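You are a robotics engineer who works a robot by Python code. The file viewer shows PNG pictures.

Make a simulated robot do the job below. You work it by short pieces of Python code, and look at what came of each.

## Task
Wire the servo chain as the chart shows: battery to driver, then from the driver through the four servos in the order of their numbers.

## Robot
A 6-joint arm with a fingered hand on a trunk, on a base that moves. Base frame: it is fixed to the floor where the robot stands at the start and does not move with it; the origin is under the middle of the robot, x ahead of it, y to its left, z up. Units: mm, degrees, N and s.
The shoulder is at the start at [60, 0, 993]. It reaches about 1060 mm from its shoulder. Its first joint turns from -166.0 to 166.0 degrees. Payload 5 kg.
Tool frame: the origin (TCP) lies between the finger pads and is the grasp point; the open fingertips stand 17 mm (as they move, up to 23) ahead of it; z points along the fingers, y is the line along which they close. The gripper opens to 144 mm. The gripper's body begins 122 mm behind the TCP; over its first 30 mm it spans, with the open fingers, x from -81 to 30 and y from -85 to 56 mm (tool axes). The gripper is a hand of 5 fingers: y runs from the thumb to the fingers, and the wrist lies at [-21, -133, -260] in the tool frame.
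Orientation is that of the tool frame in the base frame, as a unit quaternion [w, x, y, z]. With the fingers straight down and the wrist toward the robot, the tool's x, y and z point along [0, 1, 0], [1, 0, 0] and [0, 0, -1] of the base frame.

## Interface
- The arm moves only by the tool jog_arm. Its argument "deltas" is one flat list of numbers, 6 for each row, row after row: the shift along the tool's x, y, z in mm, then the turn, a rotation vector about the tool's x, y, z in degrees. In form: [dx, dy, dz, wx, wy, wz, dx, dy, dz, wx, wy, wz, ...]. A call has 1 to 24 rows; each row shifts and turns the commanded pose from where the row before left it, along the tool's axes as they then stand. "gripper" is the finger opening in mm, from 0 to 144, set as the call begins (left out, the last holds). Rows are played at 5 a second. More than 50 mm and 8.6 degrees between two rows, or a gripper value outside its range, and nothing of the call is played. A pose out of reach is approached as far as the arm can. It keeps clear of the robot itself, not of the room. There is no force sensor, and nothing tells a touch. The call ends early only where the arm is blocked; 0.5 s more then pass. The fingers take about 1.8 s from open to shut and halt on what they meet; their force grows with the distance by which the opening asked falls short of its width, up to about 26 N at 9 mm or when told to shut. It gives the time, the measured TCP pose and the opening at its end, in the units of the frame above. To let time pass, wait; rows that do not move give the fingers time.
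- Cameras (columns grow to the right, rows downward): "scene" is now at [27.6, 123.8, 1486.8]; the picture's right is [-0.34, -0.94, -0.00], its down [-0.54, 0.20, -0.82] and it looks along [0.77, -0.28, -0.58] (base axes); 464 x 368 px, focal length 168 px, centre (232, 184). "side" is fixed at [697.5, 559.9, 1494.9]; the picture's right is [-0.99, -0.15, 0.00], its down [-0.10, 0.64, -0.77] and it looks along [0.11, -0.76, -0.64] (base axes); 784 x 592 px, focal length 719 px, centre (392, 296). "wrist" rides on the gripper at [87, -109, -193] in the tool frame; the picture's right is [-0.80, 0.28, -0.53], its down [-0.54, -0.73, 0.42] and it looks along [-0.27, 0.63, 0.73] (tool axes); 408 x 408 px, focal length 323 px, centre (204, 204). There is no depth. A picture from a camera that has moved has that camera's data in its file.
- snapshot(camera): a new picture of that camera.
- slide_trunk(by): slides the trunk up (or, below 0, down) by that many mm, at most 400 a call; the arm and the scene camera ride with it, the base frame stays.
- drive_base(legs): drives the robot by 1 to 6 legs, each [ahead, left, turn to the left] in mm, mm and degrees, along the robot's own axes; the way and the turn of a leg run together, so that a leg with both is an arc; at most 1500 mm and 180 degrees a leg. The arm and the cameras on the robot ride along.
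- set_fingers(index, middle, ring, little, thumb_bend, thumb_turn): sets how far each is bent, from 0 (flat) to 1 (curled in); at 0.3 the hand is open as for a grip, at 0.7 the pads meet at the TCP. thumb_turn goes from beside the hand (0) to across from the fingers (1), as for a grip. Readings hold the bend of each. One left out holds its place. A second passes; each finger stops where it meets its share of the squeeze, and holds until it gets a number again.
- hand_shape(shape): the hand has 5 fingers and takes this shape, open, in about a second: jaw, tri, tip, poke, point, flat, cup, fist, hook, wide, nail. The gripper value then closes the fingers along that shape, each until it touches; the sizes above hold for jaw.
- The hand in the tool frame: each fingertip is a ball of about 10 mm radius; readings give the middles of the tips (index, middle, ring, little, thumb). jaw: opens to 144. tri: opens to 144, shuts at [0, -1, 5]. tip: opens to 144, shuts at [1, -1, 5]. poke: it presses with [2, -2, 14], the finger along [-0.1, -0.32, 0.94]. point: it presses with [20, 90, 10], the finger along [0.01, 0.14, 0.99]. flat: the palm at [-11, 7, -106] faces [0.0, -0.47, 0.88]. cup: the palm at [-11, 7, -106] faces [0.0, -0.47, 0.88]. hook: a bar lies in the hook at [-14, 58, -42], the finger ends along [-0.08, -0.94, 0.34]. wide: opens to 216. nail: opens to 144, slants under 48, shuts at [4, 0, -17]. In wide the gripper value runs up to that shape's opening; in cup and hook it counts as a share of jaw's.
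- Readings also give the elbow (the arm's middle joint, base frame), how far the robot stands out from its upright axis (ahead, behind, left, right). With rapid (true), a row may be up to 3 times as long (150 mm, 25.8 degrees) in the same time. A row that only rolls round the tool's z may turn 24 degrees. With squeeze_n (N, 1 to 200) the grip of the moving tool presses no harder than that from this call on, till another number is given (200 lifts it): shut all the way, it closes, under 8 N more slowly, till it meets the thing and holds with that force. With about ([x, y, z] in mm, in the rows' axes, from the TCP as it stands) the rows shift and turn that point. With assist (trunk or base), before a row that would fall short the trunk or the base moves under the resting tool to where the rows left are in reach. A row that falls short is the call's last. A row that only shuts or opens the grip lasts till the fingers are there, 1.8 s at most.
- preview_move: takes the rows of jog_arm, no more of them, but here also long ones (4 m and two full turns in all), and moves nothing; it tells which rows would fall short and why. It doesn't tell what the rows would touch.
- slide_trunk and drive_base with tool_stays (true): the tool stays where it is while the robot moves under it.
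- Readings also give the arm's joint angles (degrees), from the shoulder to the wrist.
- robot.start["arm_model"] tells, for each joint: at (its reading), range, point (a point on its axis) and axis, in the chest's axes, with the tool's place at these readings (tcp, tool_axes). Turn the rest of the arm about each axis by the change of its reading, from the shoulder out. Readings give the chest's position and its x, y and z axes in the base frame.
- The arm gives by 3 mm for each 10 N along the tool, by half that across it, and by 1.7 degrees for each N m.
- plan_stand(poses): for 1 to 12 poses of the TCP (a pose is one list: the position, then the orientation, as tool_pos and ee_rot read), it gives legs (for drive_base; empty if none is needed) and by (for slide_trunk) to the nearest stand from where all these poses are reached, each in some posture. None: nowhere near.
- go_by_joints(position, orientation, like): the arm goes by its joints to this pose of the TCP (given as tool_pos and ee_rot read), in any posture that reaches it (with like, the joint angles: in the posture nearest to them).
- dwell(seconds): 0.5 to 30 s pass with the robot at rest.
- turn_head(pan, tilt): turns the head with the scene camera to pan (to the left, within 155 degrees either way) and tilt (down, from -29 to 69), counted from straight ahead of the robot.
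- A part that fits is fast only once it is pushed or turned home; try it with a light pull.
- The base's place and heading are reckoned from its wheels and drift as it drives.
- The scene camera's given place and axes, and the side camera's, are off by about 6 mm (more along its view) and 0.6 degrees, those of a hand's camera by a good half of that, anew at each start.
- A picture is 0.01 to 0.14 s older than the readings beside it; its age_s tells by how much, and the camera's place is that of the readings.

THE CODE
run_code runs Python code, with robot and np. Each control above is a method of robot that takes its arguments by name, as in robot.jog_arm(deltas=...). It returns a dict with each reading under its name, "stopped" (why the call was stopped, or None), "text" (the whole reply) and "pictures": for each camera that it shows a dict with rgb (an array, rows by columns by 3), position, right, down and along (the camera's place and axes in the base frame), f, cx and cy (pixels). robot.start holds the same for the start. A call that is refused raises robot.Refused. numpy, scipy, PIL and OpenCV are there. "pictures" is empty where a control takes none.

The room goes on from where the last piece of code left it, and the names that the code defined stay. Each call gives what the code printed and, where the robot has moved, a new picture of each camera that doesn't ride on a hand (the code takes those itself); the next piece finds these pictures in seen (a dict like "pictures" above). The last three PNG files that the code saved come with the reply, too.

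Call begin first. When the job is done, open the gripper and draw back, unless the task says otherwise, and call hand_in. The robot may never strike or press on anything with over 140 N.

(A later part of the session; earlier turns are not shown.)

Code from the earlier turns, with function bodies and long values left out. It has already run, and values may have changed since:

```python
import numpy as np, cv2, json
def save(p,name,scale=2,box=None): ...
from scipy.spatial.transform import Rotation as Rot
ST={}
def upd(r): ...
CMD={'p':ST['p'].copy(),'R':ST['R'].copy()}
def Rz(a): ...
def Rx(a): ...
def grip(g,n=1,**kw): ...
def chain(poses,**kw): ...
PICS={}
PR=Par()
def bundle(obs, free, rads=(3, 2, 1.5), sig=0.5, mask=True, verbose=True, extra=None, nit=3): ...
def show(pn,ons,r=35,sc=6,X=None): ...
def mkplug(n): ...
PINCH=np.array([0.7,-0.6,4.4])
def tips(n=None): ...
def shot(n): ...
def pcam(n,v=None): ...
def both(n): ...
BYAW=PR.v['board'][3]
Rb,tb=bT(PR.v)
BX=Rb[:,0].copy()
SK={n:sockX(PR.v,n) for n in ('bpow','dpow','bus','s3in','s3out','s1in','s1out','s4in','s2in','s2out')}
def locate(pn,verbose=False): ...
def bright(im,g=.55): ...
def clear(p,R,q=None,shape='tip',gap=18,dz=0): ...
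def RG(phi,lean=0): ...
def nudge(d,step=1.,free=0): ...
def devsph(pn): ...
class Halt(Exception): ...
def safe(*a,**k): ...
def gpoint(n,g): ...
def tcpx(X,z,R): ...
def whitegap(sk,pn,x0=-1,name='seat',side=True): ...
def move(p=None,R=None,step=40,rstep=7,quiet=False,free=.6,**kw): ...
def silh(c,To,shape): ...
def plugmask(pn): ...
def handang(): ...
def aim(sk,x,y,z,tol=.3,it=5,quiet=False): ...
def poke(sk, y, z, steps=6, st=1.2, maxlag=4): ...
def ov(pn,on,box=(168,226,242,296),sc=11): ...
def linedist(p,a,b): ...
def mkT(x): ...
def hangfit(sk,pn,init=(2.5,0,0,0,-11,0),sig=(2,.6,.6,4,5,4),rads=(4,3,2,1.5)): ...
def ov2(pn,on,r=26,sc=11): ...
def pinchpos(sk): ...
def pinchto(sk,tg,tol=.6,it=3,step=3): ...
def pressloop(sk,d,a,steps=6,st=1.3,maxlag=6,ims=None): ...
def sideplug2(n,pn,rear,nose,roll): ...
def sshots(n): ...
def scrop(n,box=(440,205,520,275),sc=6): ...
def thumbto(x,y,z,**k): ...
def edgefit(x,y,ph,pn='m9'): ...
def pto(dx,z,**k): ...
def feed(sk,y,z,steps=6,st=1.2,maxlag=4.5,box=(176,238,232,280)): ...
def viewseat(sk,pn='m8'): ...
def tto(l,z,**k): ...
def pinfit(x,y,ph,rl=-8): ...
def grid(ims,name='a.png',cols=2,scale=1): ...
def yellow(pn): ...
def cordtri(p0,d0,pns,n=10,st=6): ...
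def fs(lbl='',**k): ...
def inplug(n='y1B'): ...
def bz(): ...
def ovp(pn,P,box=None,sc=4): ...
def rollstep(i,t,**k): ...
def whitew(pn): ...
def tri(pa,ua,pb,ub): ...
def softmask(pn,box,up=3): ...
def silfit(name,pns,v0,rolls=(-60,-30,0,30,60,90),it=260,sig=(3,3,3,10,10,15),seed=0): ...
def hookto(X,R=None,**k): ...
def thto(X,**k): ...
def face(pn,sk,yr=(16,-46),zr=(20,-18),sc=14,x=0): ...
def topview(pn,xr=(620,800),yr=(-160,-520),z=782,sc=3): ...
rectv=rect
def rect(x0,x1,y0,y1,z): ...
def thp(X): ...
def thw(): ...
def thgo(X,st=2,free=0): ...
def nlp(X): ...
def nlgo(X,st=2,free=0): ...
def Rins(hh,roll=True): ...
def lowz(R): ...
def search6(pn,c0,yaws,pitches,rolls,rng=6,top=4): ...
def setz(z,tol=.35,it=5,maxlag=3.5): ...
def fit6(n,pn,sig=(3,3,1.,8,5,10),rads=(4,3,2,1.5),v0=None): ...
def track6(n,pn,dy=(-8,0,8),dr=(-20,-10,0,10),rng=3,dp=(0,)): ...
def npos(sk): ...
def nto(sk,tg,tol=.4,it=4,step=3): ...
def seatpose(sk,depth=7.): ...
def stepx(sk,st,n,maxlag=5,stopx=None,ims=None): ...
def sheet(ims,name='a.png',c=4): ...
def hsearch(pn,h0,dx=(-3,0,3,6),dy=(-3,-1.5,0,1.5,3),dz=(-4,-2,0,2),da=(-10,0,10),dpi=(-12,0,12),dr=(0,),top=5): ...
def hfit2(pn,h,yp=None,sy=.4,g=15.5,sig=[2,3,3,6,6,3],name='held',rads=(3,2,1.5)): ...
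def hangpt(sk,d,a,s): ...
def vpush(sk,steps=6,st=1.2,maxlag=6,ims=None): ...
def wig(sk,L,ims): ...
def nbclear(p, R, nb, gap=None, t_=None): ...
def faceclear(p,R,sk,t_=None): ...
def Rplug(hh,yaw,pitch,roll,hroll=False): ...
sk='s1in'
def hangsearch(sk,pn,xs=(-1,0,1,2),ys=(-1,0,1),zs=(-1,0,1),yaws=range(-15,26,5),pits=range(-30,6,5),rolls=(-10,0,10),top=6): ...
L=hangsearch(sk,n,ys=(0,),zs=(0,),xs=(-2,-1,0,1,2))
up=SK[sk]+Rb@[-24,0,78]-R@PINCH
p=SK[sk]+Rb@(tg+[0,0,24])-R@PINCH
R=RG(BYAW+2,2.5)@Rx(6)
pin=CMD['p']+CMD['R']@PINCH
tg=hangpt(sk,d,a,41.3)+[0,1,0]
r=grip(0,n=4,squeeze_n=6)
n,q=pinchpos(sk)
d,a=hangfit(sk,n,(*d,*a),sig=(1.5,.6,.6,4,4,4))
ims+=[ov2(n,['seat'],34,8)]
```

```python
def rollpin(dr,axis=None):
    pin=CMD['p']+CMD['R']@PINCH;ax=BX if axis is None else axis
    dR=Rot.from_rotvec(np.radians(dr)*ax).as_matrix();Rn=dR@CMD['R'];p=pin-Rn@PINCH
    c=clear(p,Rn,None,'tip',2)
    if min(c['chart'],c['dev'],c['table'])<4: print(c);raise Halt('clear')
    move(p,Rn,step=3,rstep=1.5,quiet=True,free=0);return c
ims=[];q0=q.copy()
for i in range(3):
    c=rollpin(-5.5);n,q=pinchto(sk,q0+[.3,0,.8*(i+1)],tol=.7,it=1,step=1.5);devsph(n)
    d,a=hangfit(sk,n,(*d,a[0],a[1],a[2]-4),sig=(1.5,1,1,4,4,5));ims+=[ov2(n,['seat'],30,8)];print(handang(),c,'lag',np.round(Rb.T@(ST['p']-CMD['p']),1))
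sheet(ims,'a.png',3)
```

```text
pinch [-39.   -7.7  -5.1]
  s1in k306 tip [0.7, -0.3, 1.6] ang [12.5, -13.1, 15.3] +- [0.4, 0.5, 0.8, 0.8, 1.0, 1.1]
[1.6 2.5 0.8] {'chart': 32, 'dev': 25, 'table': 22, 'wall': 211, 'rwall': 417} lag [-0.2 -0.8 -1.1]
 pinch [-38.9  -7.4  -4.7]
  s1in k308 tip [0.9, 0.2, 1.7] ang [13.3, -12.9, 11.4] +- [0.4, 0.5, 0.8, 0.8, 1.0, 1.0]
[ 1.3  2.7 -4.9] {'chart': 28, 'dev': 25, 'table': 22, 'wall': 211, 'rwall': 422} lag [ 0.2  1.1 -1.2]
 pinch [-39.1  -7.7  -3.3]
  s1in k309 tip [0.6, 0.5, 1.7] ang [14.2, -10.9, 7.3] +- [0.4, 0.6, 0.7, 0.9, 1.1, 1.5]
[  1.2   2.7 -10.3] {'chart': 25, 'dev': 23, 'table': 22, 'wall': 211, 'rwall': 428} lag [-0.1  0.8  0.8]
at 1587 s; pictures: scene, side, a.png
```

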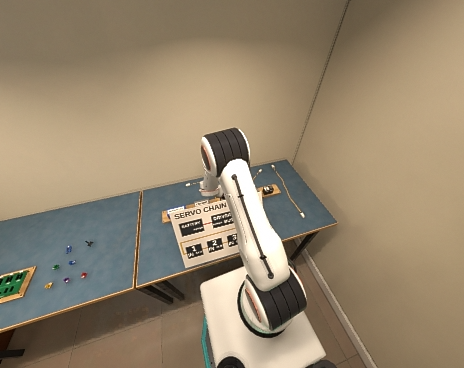

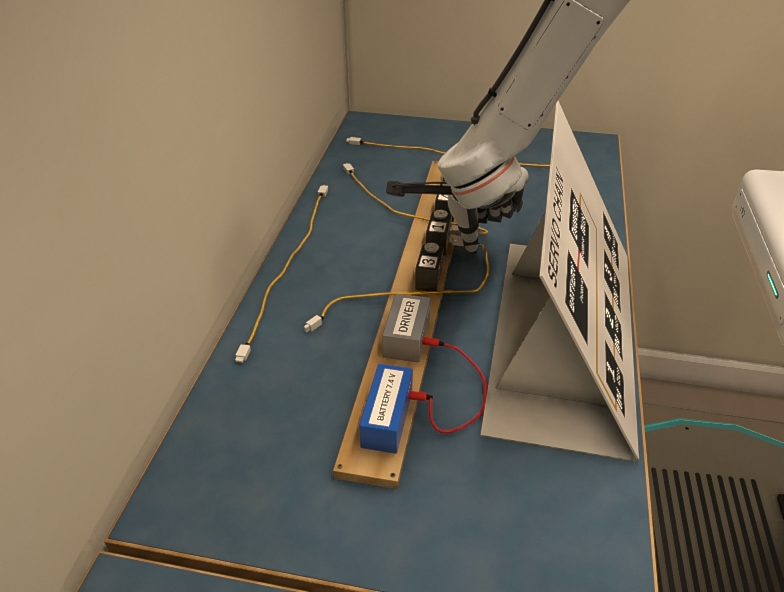

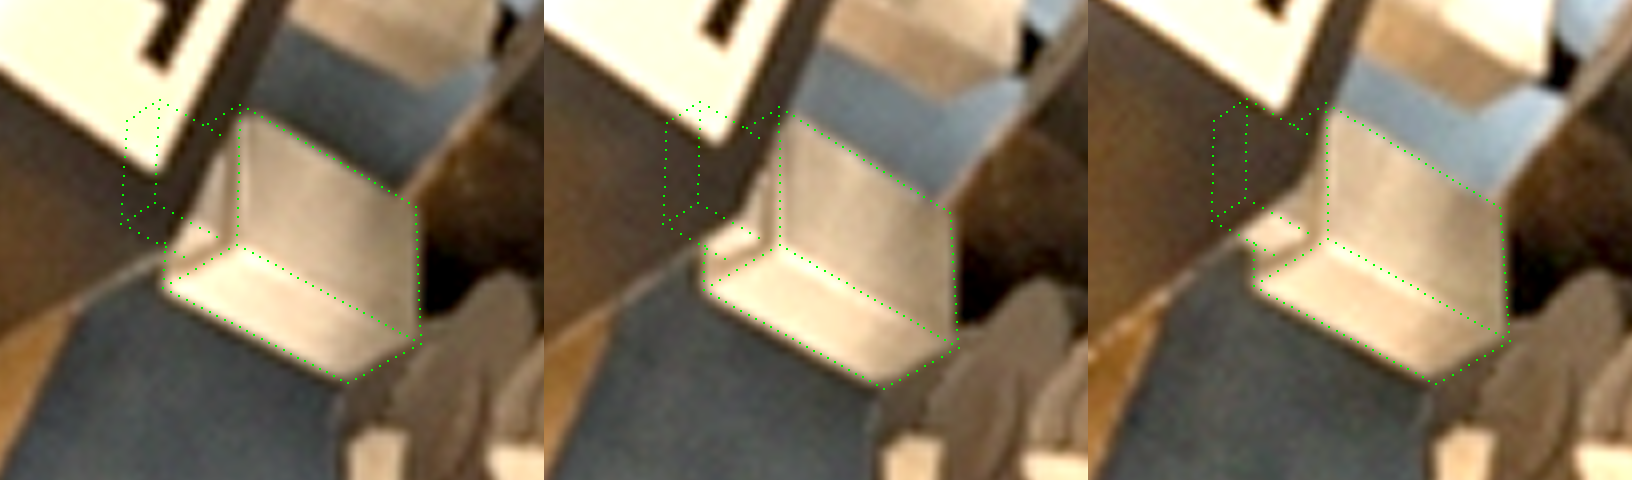

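```python
ims=[]
c=rollpin(-5.5);print(c)
for tg in ([-38.8,-6.5,-1.3],[-38.8,-4.5,.6],[-38.8,-2.3,1.5],[-38.6,0,1.8]):
    n,q=pinchto(sk,tg,tol=.6,it=2,step=1.2);devsph(n)
    a0=[np.degrees(np.arctan2(-q[1]+1.5,39)),np.degrees(np.arctan2(q[2]-3,39)),a[2]-1]
    d,a=hangfit(sk,n,(d[0],d[1]*.7,d[2]*.7,*a0),sig=(1.5,1,1,4,4,5));ims+=[ov2(n,['seat'],30,7)];print('    lag',np.round(Rb.T@(ST['p']-CMD['p']),1),tips().tolist())
sheet(ims,'a.png',4)
```

```text
{'chart': 26, 'dev': 20, 'table': 21, 'wall': 211, 'rwall': 434}
 pinch [-38.6  -6.8  -1.7]
  s1in k311 tip [1.1, 0.9, 0.6] ang [14.0, -6.6, 4.8] +- [0.4, 0.6, 0.7, 1.0, 1.0, 1.4]
    lag [-0.5  0.6  0.6] [[1.8, 9.5, 7.1], [-0.7, -10.7, 5.2]]
 pinch [-39.   -5.    0.6]
  s1in k313 tip [0.8, 0.8, 0.3] ang [11.7, -3.8, 5.4] +- [0.4, 0.6, 0.7, 0.9, 1.0, 1.3]
    lag [-1.3 -1.4 -0.5] [[1.8, 9.5, 7.1], [-0.7, -10.7, 5.2]]
 pinch [-39.1  -1.9   1.4]
  s1in k315 tip [1.2, 0.9, 0.1] ang [6.7, -1.7, 6.0] +- [0.4, 0.6, 0.7, 1.0, 1.0, 1.1]
    lag [ 0.2  0.4 -1.7] [[1.8, 9.5, 7.1], [-0.7, -10.7, 5.2]]
 pinch [-38.2  -0.3   1.4]
  s1in k317 tip [1.6, 1.1, 0.1] ang [6.0, -3.4, 6.3] +- [0.4, 0.7, 0.7, 0.9, 1.0, 1.2]
    lag [ 1.1 -0.1  0.3] [[1.8, 9.5, 7.1], [-0.5, -9.7, 4.7]]
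at 1592 s; pictures: scene, side, a.png
```

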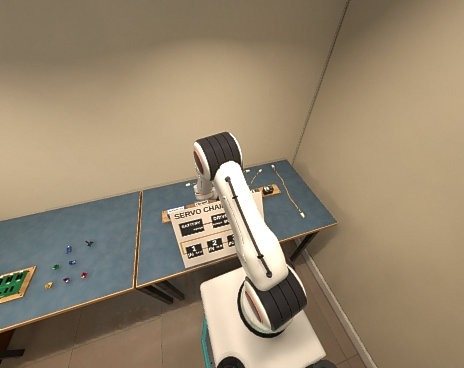

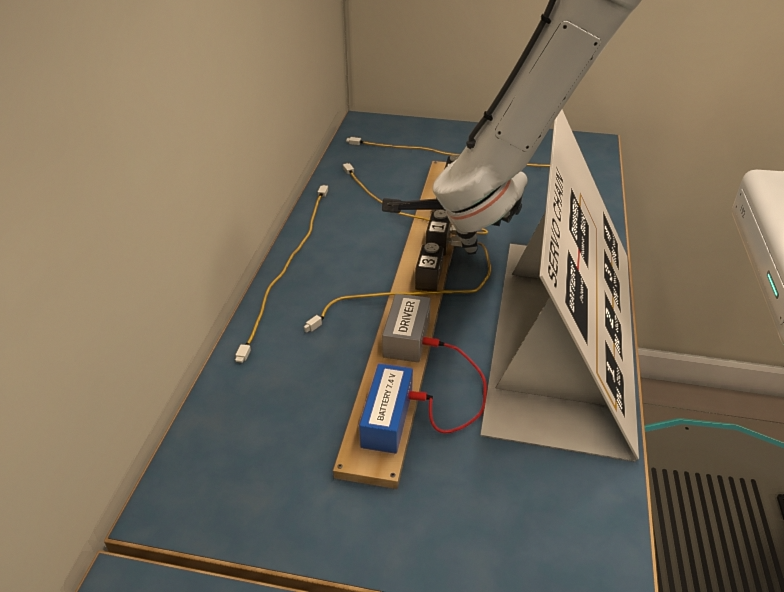

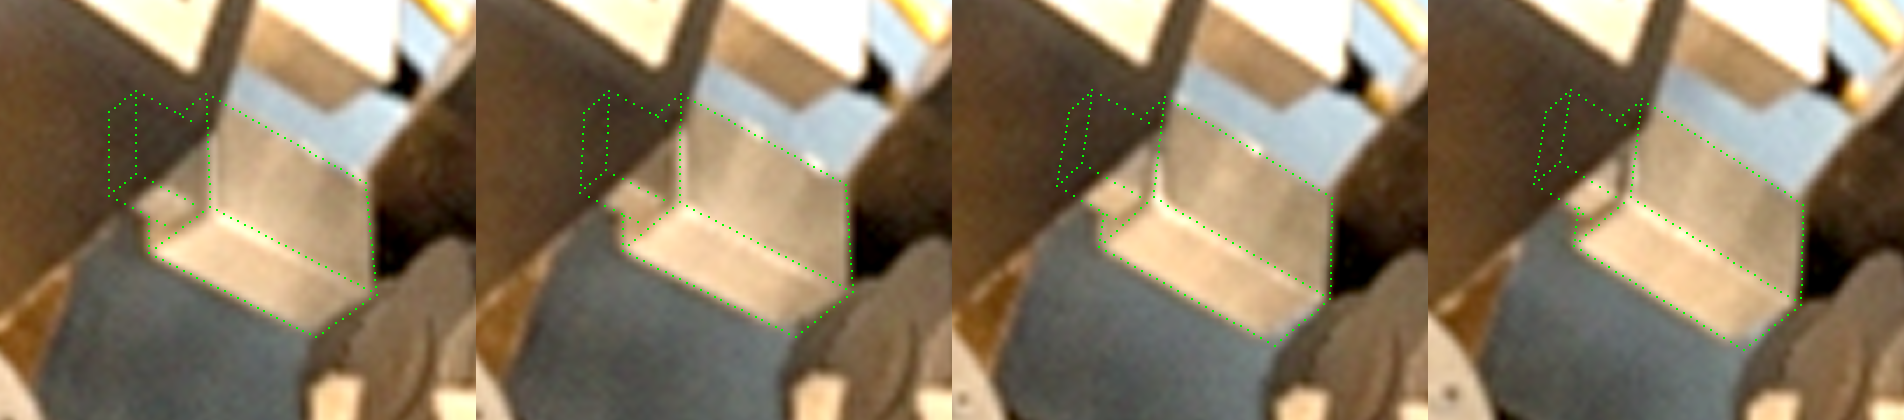

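```python
ims=[]
c=rollpin(-3);print(c)
for tg in ([-37.8,1.5,2.],[-37,2.3,2.],[-36.2,2.3,2.]):
    n,q=pinchto(sk,tg,tol=.6,it=2,step=1.2);devsph(n)
    d,a=hangfit(sk,n,(d[0],d[1]*.7,d[2]*.7,a[0]-1.5,a[1],a[2]-1),sig=(1.5,1,1,4,4,5));ims+=[ov2(n,['seat'],30,8)];print('    lag',np.round(Rb.T@(ST['p']-CMD['p']),1),tips().tolist())
PR.add('nbf',[*SK['s1out'],BYAW,0,0],[1,1,1,5,5,5]);mkplug('nbf');bundle([(n,'nbf')],['nbf'],rads=(3,2,1.5),verbose=False);print('neighbour',np.round(Rb.T@(PR.v['nbf'][:3]-SK['s1out']),1),PR.v['nbf'][3:]-[BYAW,0,0])
sheet(ims,'a.png',3)
```

```text
{'chart': 28, 'dev': 20, 'table': 26, 'wall': 210, 'rwall': 446}
 pinch [-38.2   1.6   2.1]
  s1in k319 tip [1.5, 1.1, -0.2] ang [3.4, -3.0, 5.2] +- [0.4, 0.7, 0.6, 1.0, 1.1, 1.1]
    lag [-0.4  0.5  0. ] [[1.8, 9.5, 7.1], [-1.7, -10.6, 5.1]]
 pinch [-37.6   1.9   1.5]
  s1in k322 tip [1.8, 1.2, -0.2] ang [3.6, -3.3, 4.1] +- [0.4, 0.7, 0.6, 1.2, 1.2, 1.1]
    lag [-2.3 -0.5 -0.9] [[1.8, 9.5, 7.1], [-1.1, -10.6, 4.7]]
 pinch [-37.    2.3   1.9]
  s1in k325 tip [1.8, 1.1, -0.1] ang [3.1, -3.0, 4.2] +- [0.4, 0.7, 0.6, 1.1, 1.2, 1.1]
    lag [-3.  -0.6 -0. ] [[1.8, 9.5, 7.1], [-1.1, -10.6, 4.7]]
neighbour [-0.  -0.1 -0.1] [ 2.7 -0.6  1.2]
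at 1595 s; pictures: scene, side, a.png
```

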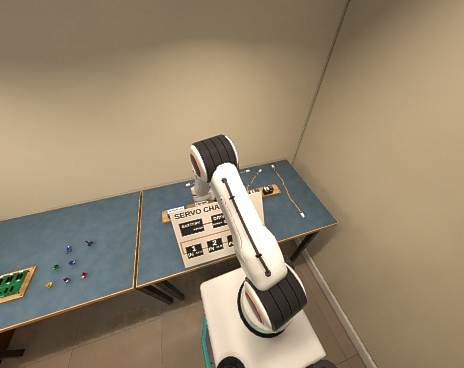

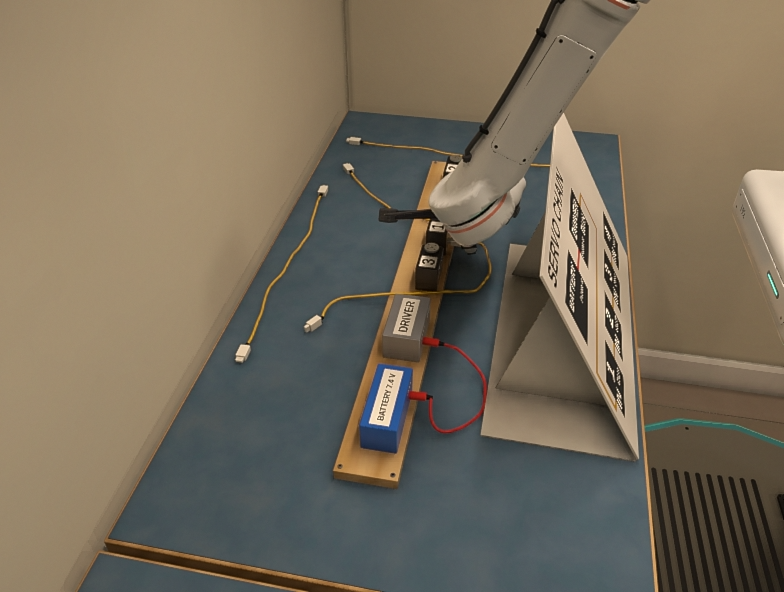

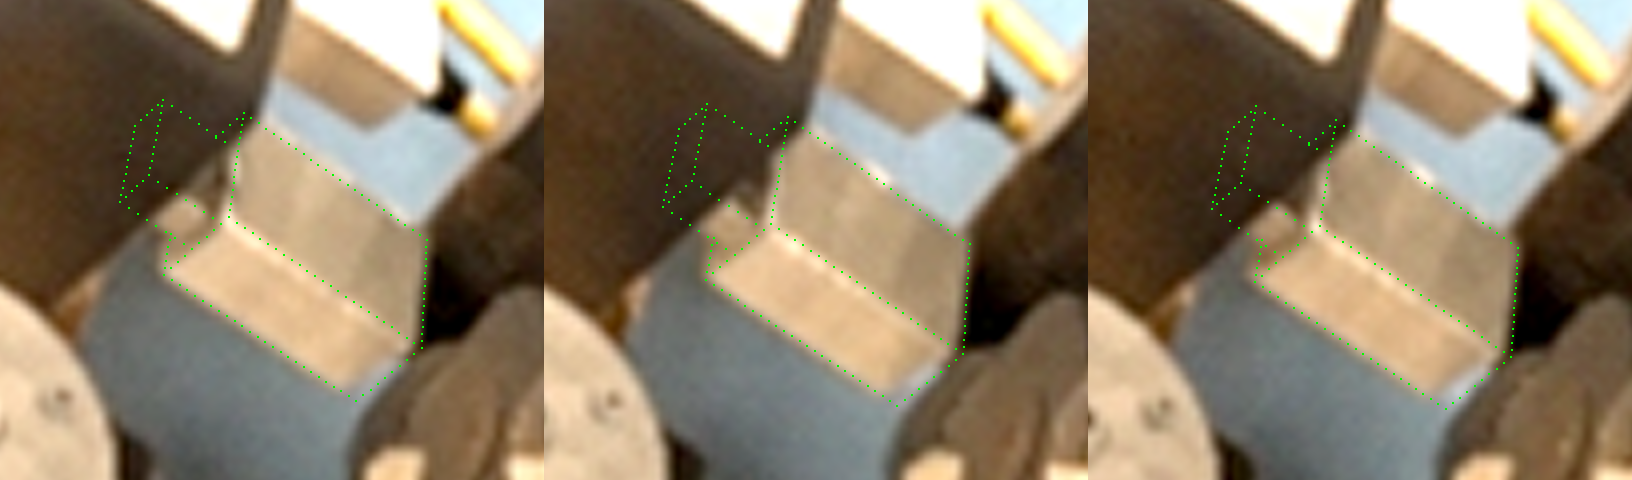

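```python
def wig2(sk,L,ims,d,a,maxlag=6.5,stop=6.3):
    for dd in L:
        dd=list(dd)
        if -(Rb.T@(ST['p']-CMD['p']))[0]>maxlag-1: dd[0]=min(dd[0],0)
        nudge(dd,1);n,q=pinchpos(sk);devsph(n);lag=Rb.T@(ST['p']-CMD['p']);print(dd,'pinch',np.round(q,1),'lag',np.round(lag,1),end='')
        d,a=hangfit(sk,n,(d[0]+.2,d[1]*.7,d[2]*.7,a[0]*.8,a[1]*.8,a[2]*.9),sig=(2,1,1,4,4,4));ims.append(ov2(n,['seat'],30,7))
        if d[0]>stop: break
    return n,q,d,a
ims=[];n,q,d,a=wig2(sk,[[.5,.8,1.7],[1.2,0,0],[1.2,0,0],[.8,1.3,0],[.5,0,-1.8],[.5,-2,0],[.5,0,2.5],[.5,1,-.5]],ims,d,a);sheet(ims);print(tips().tolist())
```

```text
[0.5, 0.8, 1.7] pinch [-36.6   3.    3. ] lag [-3.1 -0.5 -1.3]  s1in k326 tip [1.7, 1.1, -0.1] ang [3.0, -2.0, 4.4] +- [0.4, 0.7, 0.7, 1.3, 1.3, 1.1]
[1.2, 0, 0] pinch [-35.9   2.4   3.6] lag [-3.8 -1.1 -1.3]  s1in k327 tip [1.9, 0.9, -0.1] ang [3.1, -1.1, 5.4] +- [0.4, 0.7, 0.6, 1.4, 1.4, 1.0]
[1.2, 0, 0] pinch [-35.5   2.6   3. ] lag [-4.6 -0.9 -1.8]  s1in k328 tip [2.0, 1.2, 0.1] ang [4.2, -2.1, 4.2] +- [0.4, 0.7, 0.6, 1.4, 1.4, 1.0]
[0.8, 1.3, 0] pinch [-35.    3.2   3.3] lag [-5.1 -0.9 -1.8]  s1in k329 tip [2.2, 1.2, 0.2] ang [4.4, -2.4, 4.9] +- [0.4, 0.7, 0.7, 1.3, 1.3, 1.1]
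[0.5, 0, -1.8] pinch [-34.1   3.8   1.7] lag [-3.4 -0.4 -1.1]  s1in k330 tip [3.7, 1.0, 0.2] ang [1.0, -3.5, 6.1] +- [0.5, 0.7, 0.7, 2.8, 2.3, 1.2]
[0.5, -2, 0] pinch [-31.6   2.9   2. ] lag [-2.2  0.6  0.6]  s1in k331 tip [6.5, 0.7, 0.2] ang [0.4, -1.7, 5.5] +- [0.5, 0.7, 0.7, 2.5, 2.2, 1.1]
[[1.7, 9.6, 6.8], [-3.7, -9.7, 5.2]]
at 1600 s; pictures: scene, side, a.png
```

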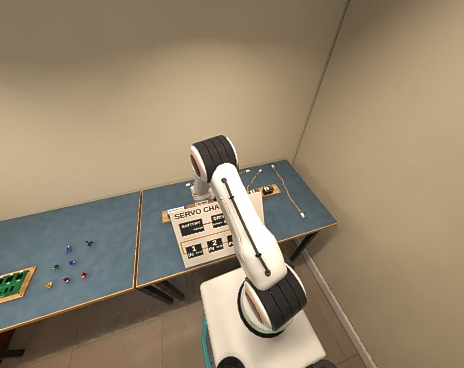

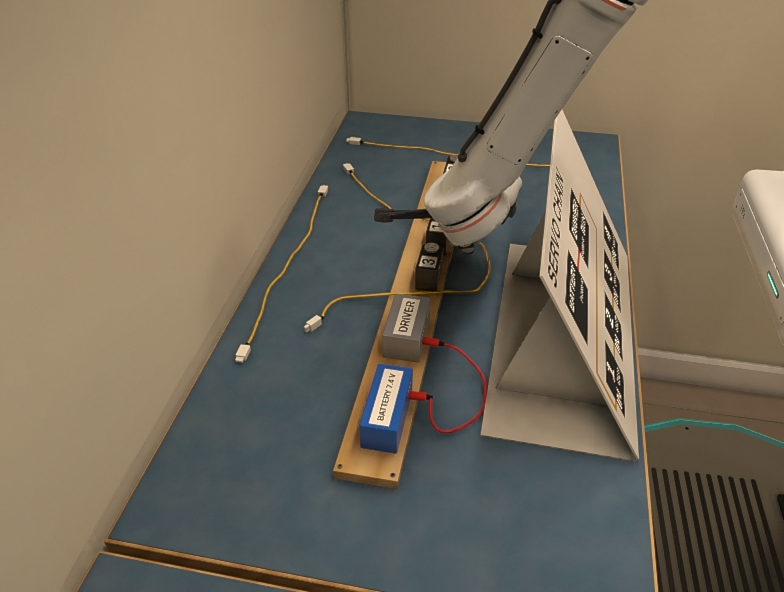

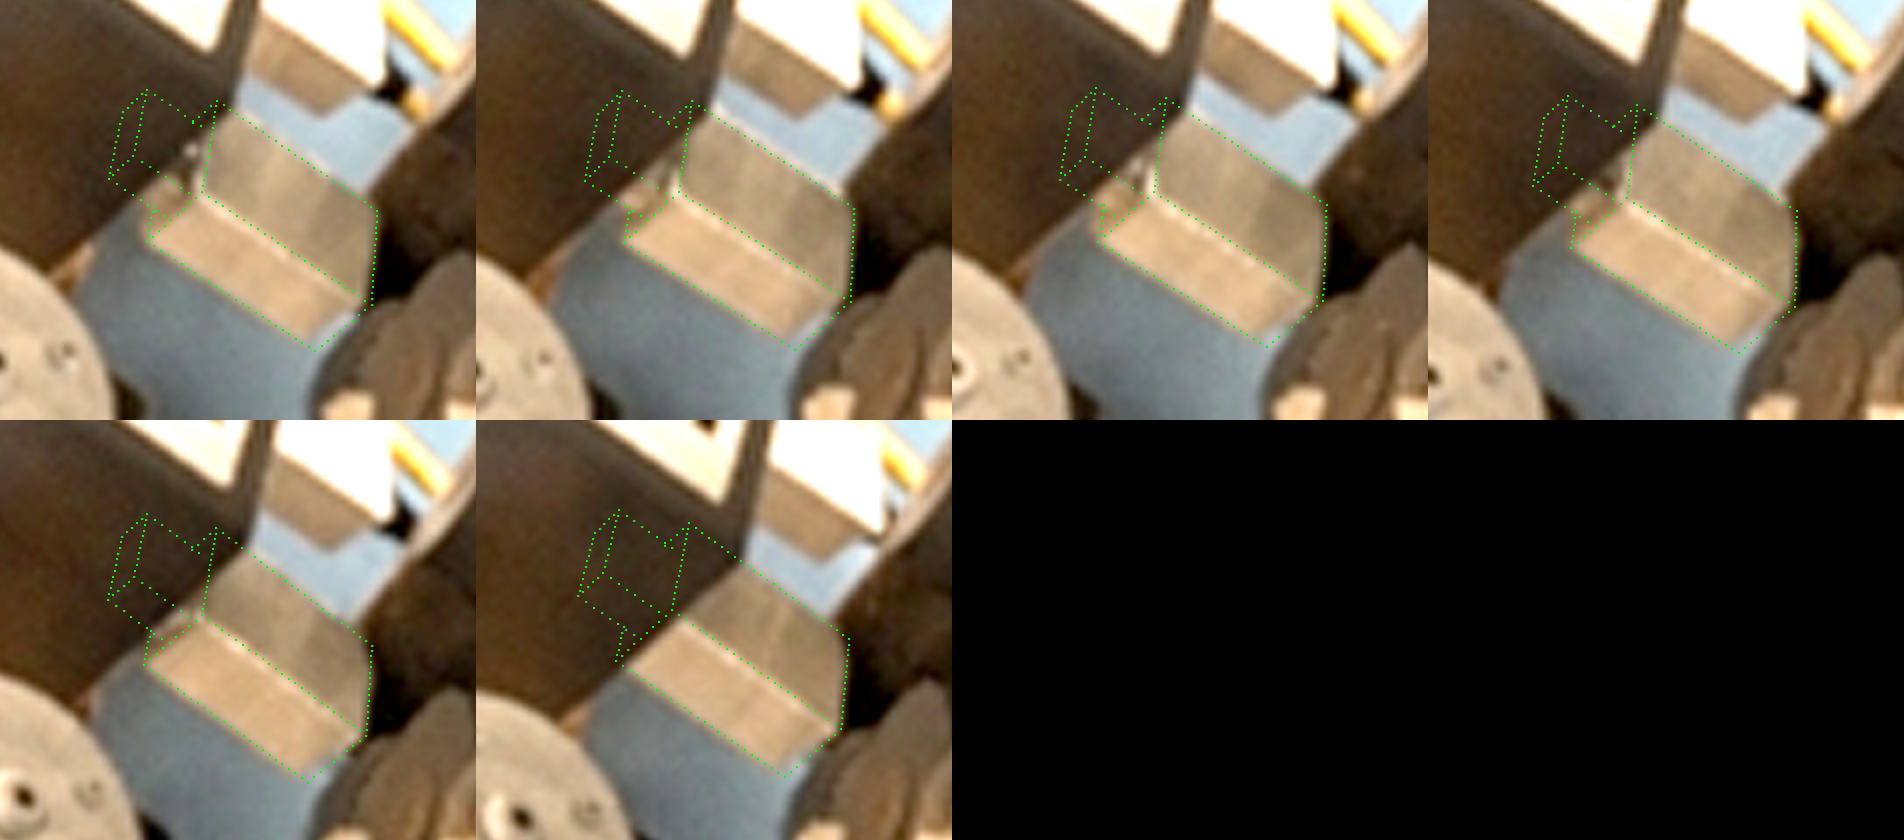

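```python
ims=[];n,q,d,a=wig2(sk,[[1.2,-.5,.5],[1.2,0,.5],[.8,0,0]],ims,d,a,stop=9)
def vrelease(back=None):
    lag=Rb.T@(ST['p']-CMD['p']);nudge([min(lag[0],0)-.3 if back is None else -back,0,0],1.5);grip(12,n=2)
    move(CMD['p']-CMD['R'][:,2]*22-BX*3,step=5,quiet=True,free=.5)
def viewtip(sk,pn='m8'):
    R=RG(BYAW,1);safe([(SK[sk]+Rb@[-46,0,36]-R@PINCH,R)],cl=3,step=8,rstep=3);both(pn);locate(pn)
vrelease();viewtip(sk)
whitegap('s1in','m8',-.5);whitegap('s1out','m8',-.5)
sheet([rectv('m8','s1in'),rectv('m8','s1out')],'a.png',2);sheet(ims,'b.png',3)
save(PICS['Sm8'],'c.png',4,(280,190,520,390))
```

```text
[1.2, -0.5, 0.5] pinch [-31.    2.6   2.1] lag [-3.4 -0.  -0.9]  s1in k332 tip [7.2, 0.6, 0.1] ang [-0.4, -0.5, 6.1] +- [0.5, 0.7, 0.7, 2.2, 2.0, 1.1]
[1.2, 0, 0.5] pinch [-30.6   2.4   2.3] lag [-4.4 -0.3 -1. ]  s1in k333 tip [7.6, 0.5, -0.0] ang [-0.6, 0.6, 6.0] +- [0.5, 0.7, 0.7, 2.2, 2.1, 1.3]
[0.8, 0, 0] pinch [-30.2   2.3   2.8] lag [-4.4  0.4 -0.4]  s1in k334 tip [7.6, 0.6, -0.2] ang [-0.4, 1.5, 6.8] +- [0.5, 0.7, 0.7, 2.2, 2.0, 1.1]
at [ 700.4 -396.3  857.8] err [ 0.4 -0.7  0.1] [ 0.2 -0.2 -0.1] gap 12.8 J [-1.2, 33.1, 0.0, 115.6, -67.6, 57.3, 120.3]
   s1in shoulder [0.12, 0.01, 0.04] yaw,pitch,roll [2.3, 0.5, -1.7]
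   s1out shoulder [-1.0, -0.12, 0.03] yaw,pitch,roll [7.2, 2.1, -0.4]
at 1607 s; pictures: scene, side, a.png, b.png, c.png
```

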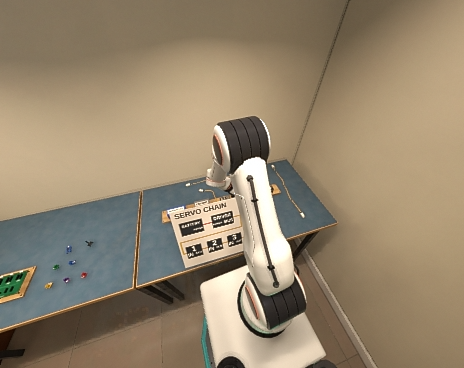

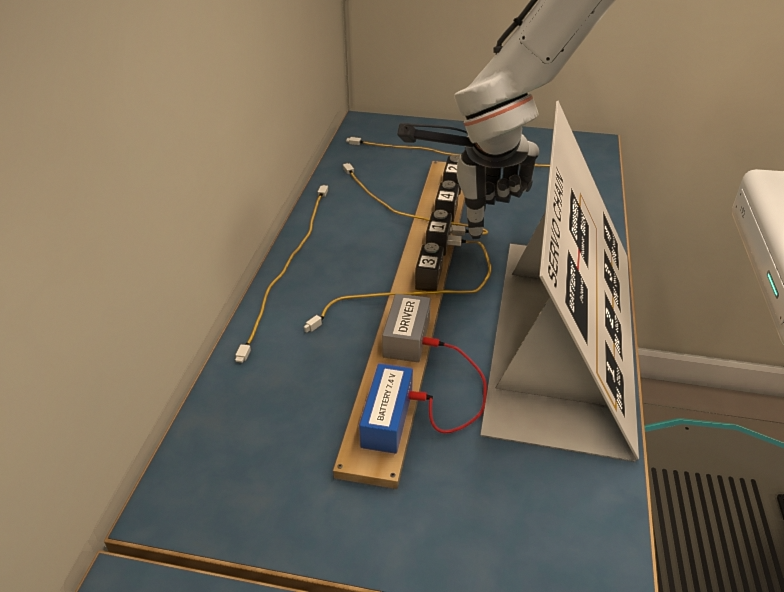

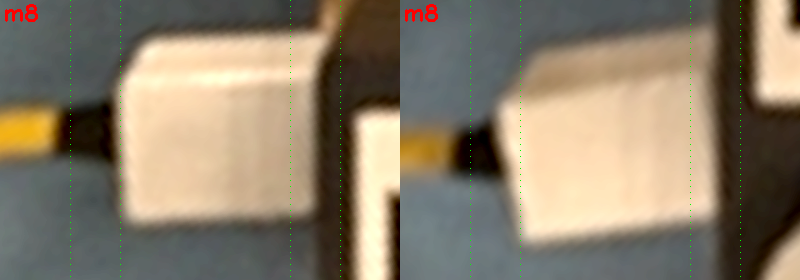

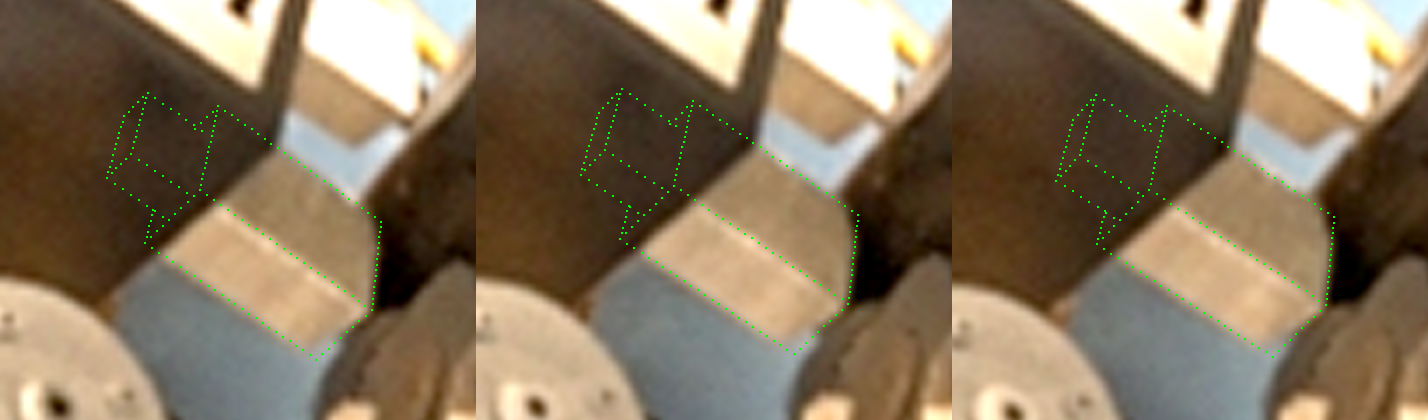

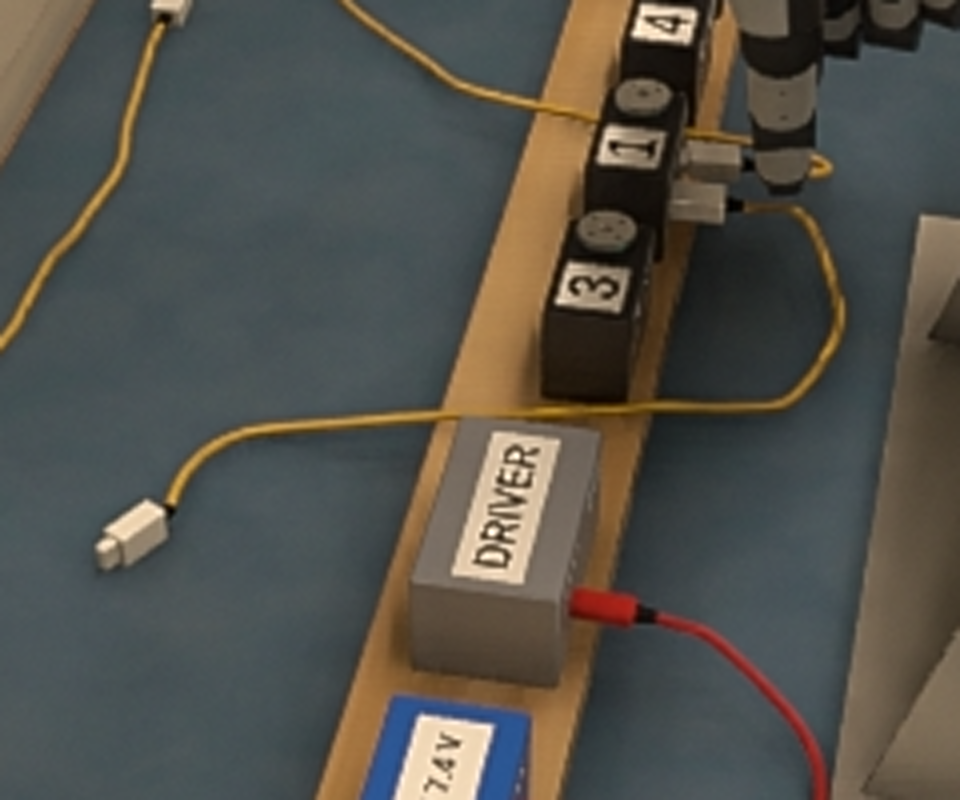

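```python
R=RG(BYAW,4)
safe([(ST['p']+[25,0,60],R)],cl=6,step=15,rstep=3)
upd(robot.hand_shape(shape='nail'));grip(40,n=3,squeeze_n=6)
v=PR.v['t6'];R=RG(58);c=gpoint('t6',20)
safe([(tcpx((850,-280),915,RG(25)),RG(25)),(tcpx(c,850,R),R),(tcpx(c,828,R),R)],cl=6,step=20,rstep=5)
both('j0');L=search6('j0',(926,-203),range(40,80,8),(0,8),range(0,180,15),6)
v=fit6('t6','j0',v0=L[0][1:],rads=(3,2,1.5));print(np.round(L[0],1),np.round(v,1));save(bright(show('j0',['t6'],60,7),.8),'a.png',1);save(PICS['Sj0'],'c.png',6,(270,250,420,360))
```

```text
at [ 725.2 -395.3  917.5] err [-0.2  1.  -0.3] [0.  0.1 0.3] gap 12.8 J [-1.0, 30.1, 0.0, 108.7, -63.5, 67.6, 104.3]
at [ 922.3 -213.8  812.5] err [0.5 0.4 1.9] [ 0.1 -0.1 -0.1] gap 40.2 J [-10.8, 51.0, 0.0, 90.0, -76.8, 29.9, 95.8]
[ 742.   932.2 -190.9  787.1   56.     0.    90. ] [ 932.  -190.8  786.9   57.5    0.3   93. ]
at 1616 s; pictures: scene, side, a.png, c.png
```

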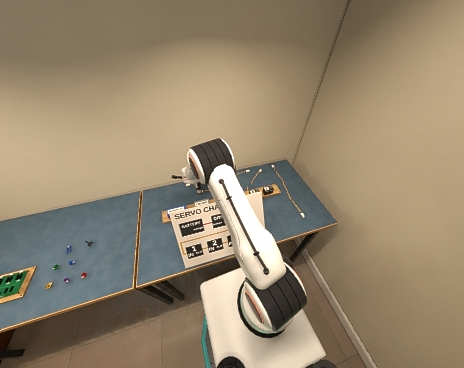

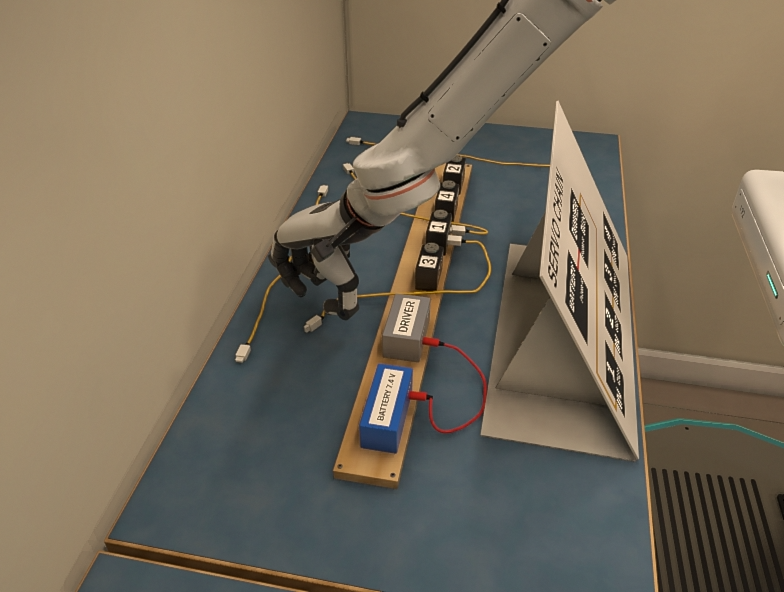

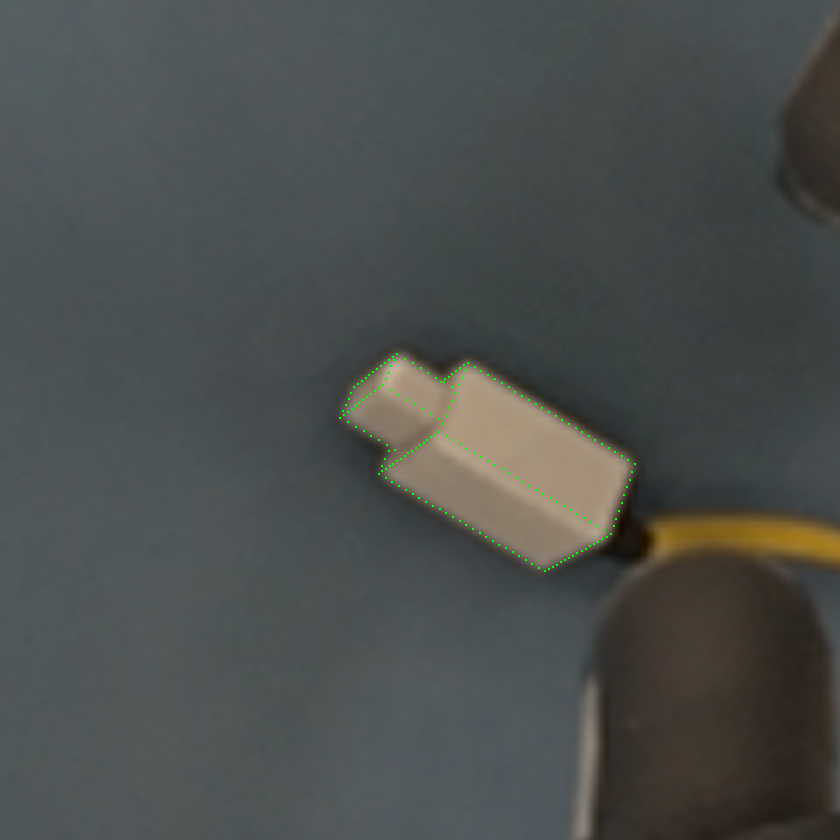

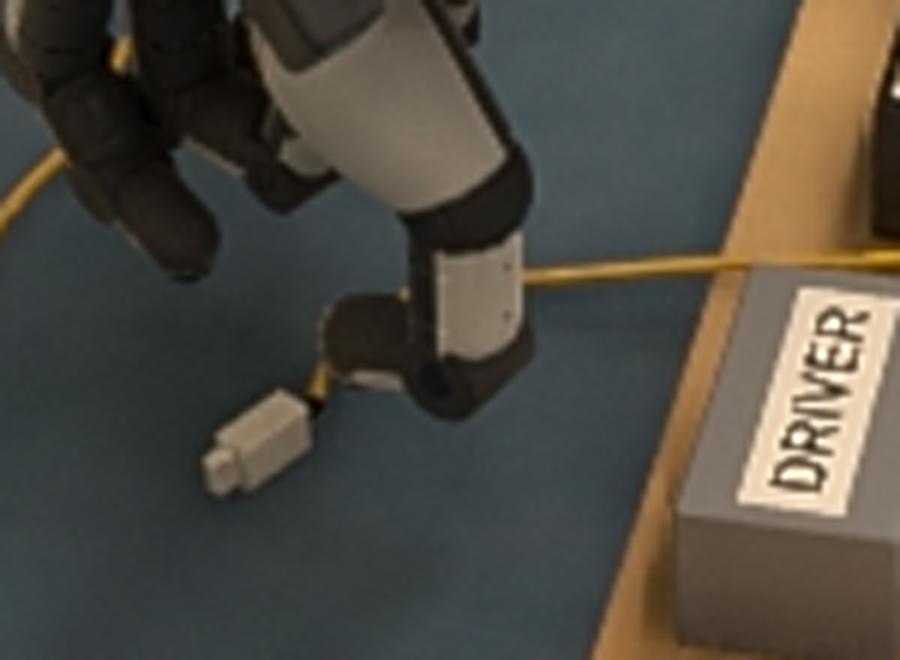

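```python
move(CMD['p']+[0,0,25]+Rz(58)@[-25,-25,0],step=10,quiet=True);both('j1')
R=RG(5);safe([(tcpx((875,-255),880,R),R)],cl=6,step=15,rstep=5);both('j2')
v=PR.v['t6'];p0=v[:3]-Rz(v[3])@[28,0,0]
P=cordtri(p0,-Rz(v[3]+12)@[1,0,-.2],['j1','j2','Sj2'],n=18,st=6)
save(np.hstack([bright(PICS[k]['rgb'],.7) for k in ('j1','j2')]),'a.png',2)
```

```text
at [ 872.3 -254.8  862.1] err [ 0.7  1.5 -0.5] [-0.1 -0.  -0.1] gap 40.2 J [-13.5, 51.7, 0.0, 79.6, -62.9, 73.7, 102.6]
[ 917.8 -220.7  790. ] 0.094
[ 918.3 -227.3  789.6] 0.117
[ 918.2 -233.6  787.9] 0.111
[ 917.8 -239.4  785.1] 0.116
[ 916.9 -245.   783. ] 0.102
[ 914.8 -251.1  782.9] 0.092
[ 912.8 -256.6  781.4] 0.085
[ 911.7 -261.8  777.2] 0.009
[ 907.3 -267.4  777. ] 0.001
[ 901.9 -271.8  777.6] 0.002
[ 895.9 -274.6  777.9] 0.002
[ 889.4 -276.1  778.2] 0.002
[ 882.8 -276.1  779.8] 0.002
[ 876.6 -274.7  782.7] 0.002
[ 871.4 -272.4  786.2] 0.003
[ 866.6 -270.5  789.6] 0.003
[ 860.5 -270.2  791.2] 0.002
[ 853.8 -270.9  791.2] 0.052
at 1620 s; pictures: scene, side, a.png
```

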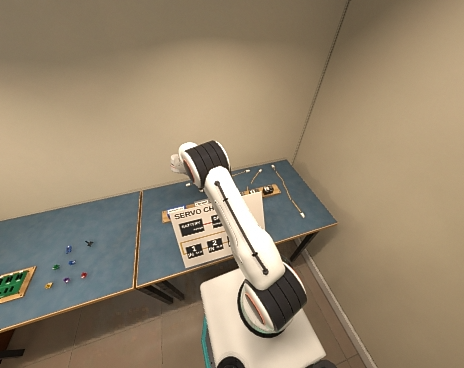

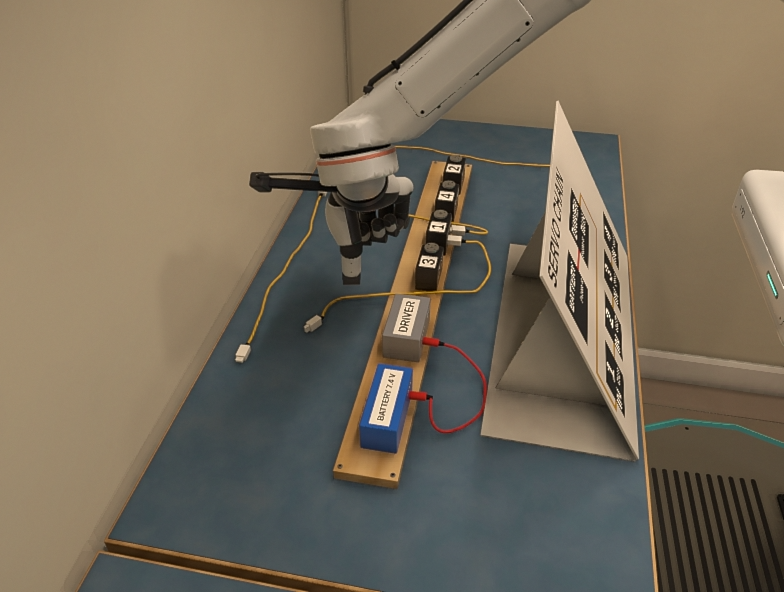

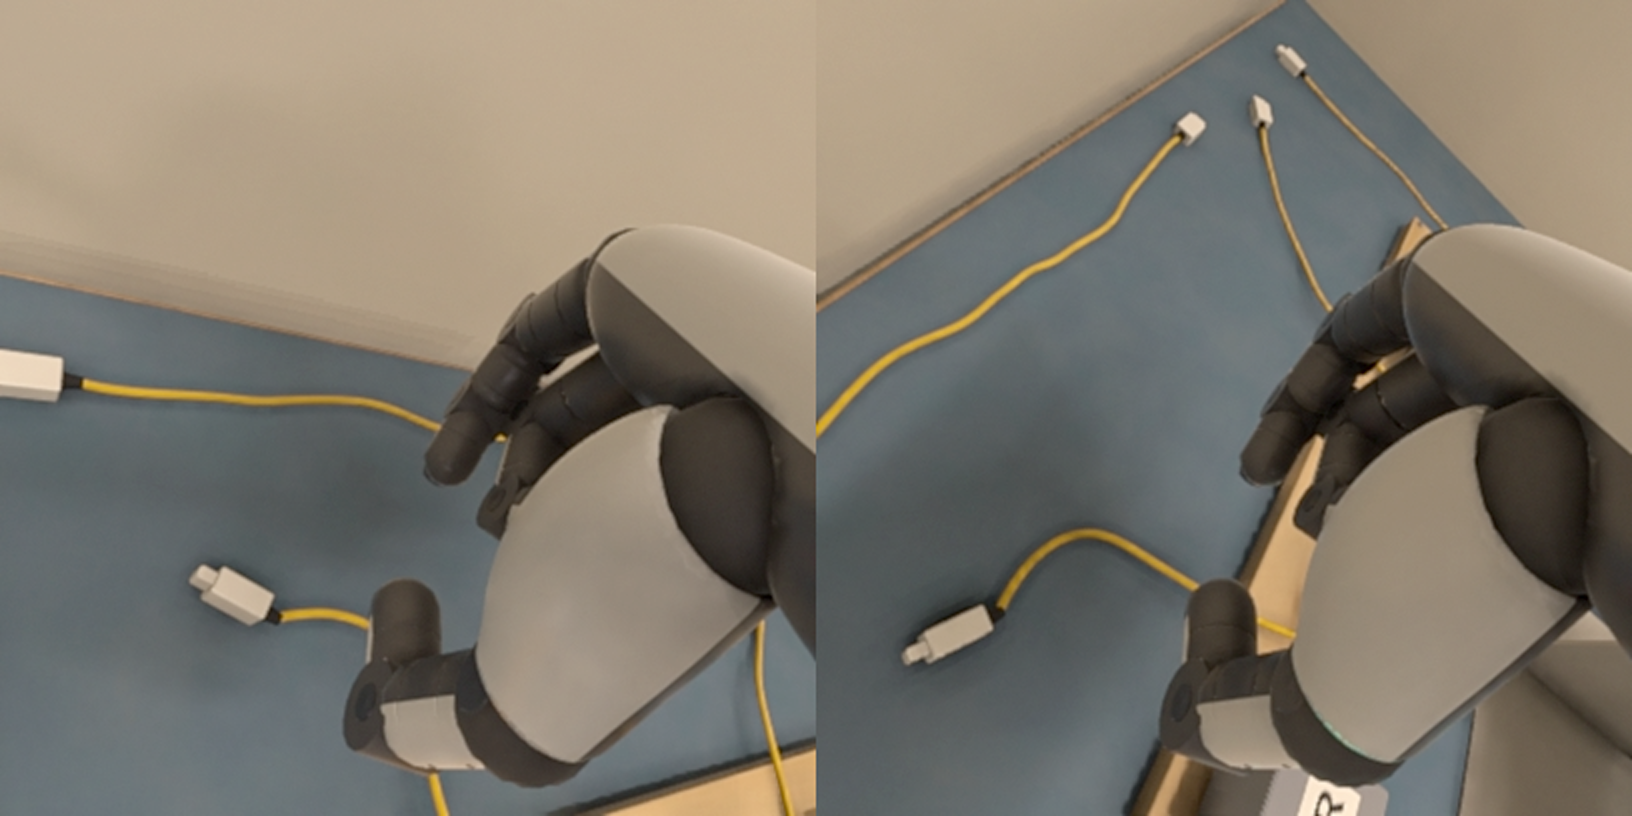

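```python
v=PR.v['t6'];R=RG(v[3]);c=gpoint('t6',10);lf=Rz(v[3])@[0,1,0]
safe([(tcpx(c-lf*10,835,R),R),(tcpx(c-lf*10,815,R),R)],cl=6,step=12,rstep=5)
shot('j3');v=fit6('t6','j3',rads=(3,2,1.5));print(np.round(v,1),tips().tolist());c=gpoint('t6',10)
move(tcpx(c-lf*12,801.5,R),R,step=3,quiet=True,free=.3);setz(801.5)
ims=[]
for i,(dy,dz) in enumerate([(3,0),(2.2,.9),(2.2,1.1),(2.2,.9),(2.2,.6),(2.2,.3),(2.5,0),(3,0)]):
    move(CMD['p']-lf*dy+[0,0,dz],step=1.5,quiet=True,free=0);shot('d%d'%i);ims.append(cv2.resize(bright(PICS['d%d'%i]['rgb'][215:315,140:240],.8),(448,448),interpolation=cv2.INTER_CUBIC))
sheet(ims)
```

```text
at [ 933.1 -208.9  797.4] err [-1.  -0.8 -0.2] [-0.2  0.  -0.1] gap 40.2 J [-11.3, 54.3, 0.0, 86.2, -75.3, 31.0, 94.5]
[ 931.5 -192.3  787.3   56.8    1.8   93.5] [[2.6, 29.9, -16.4], [2.0, -32.3, -17.8]]
ballz 801.2 cmd-meas [ 0.2 -0.1  0.2]
at 1632 s; pictures: scene, side, a.png
```

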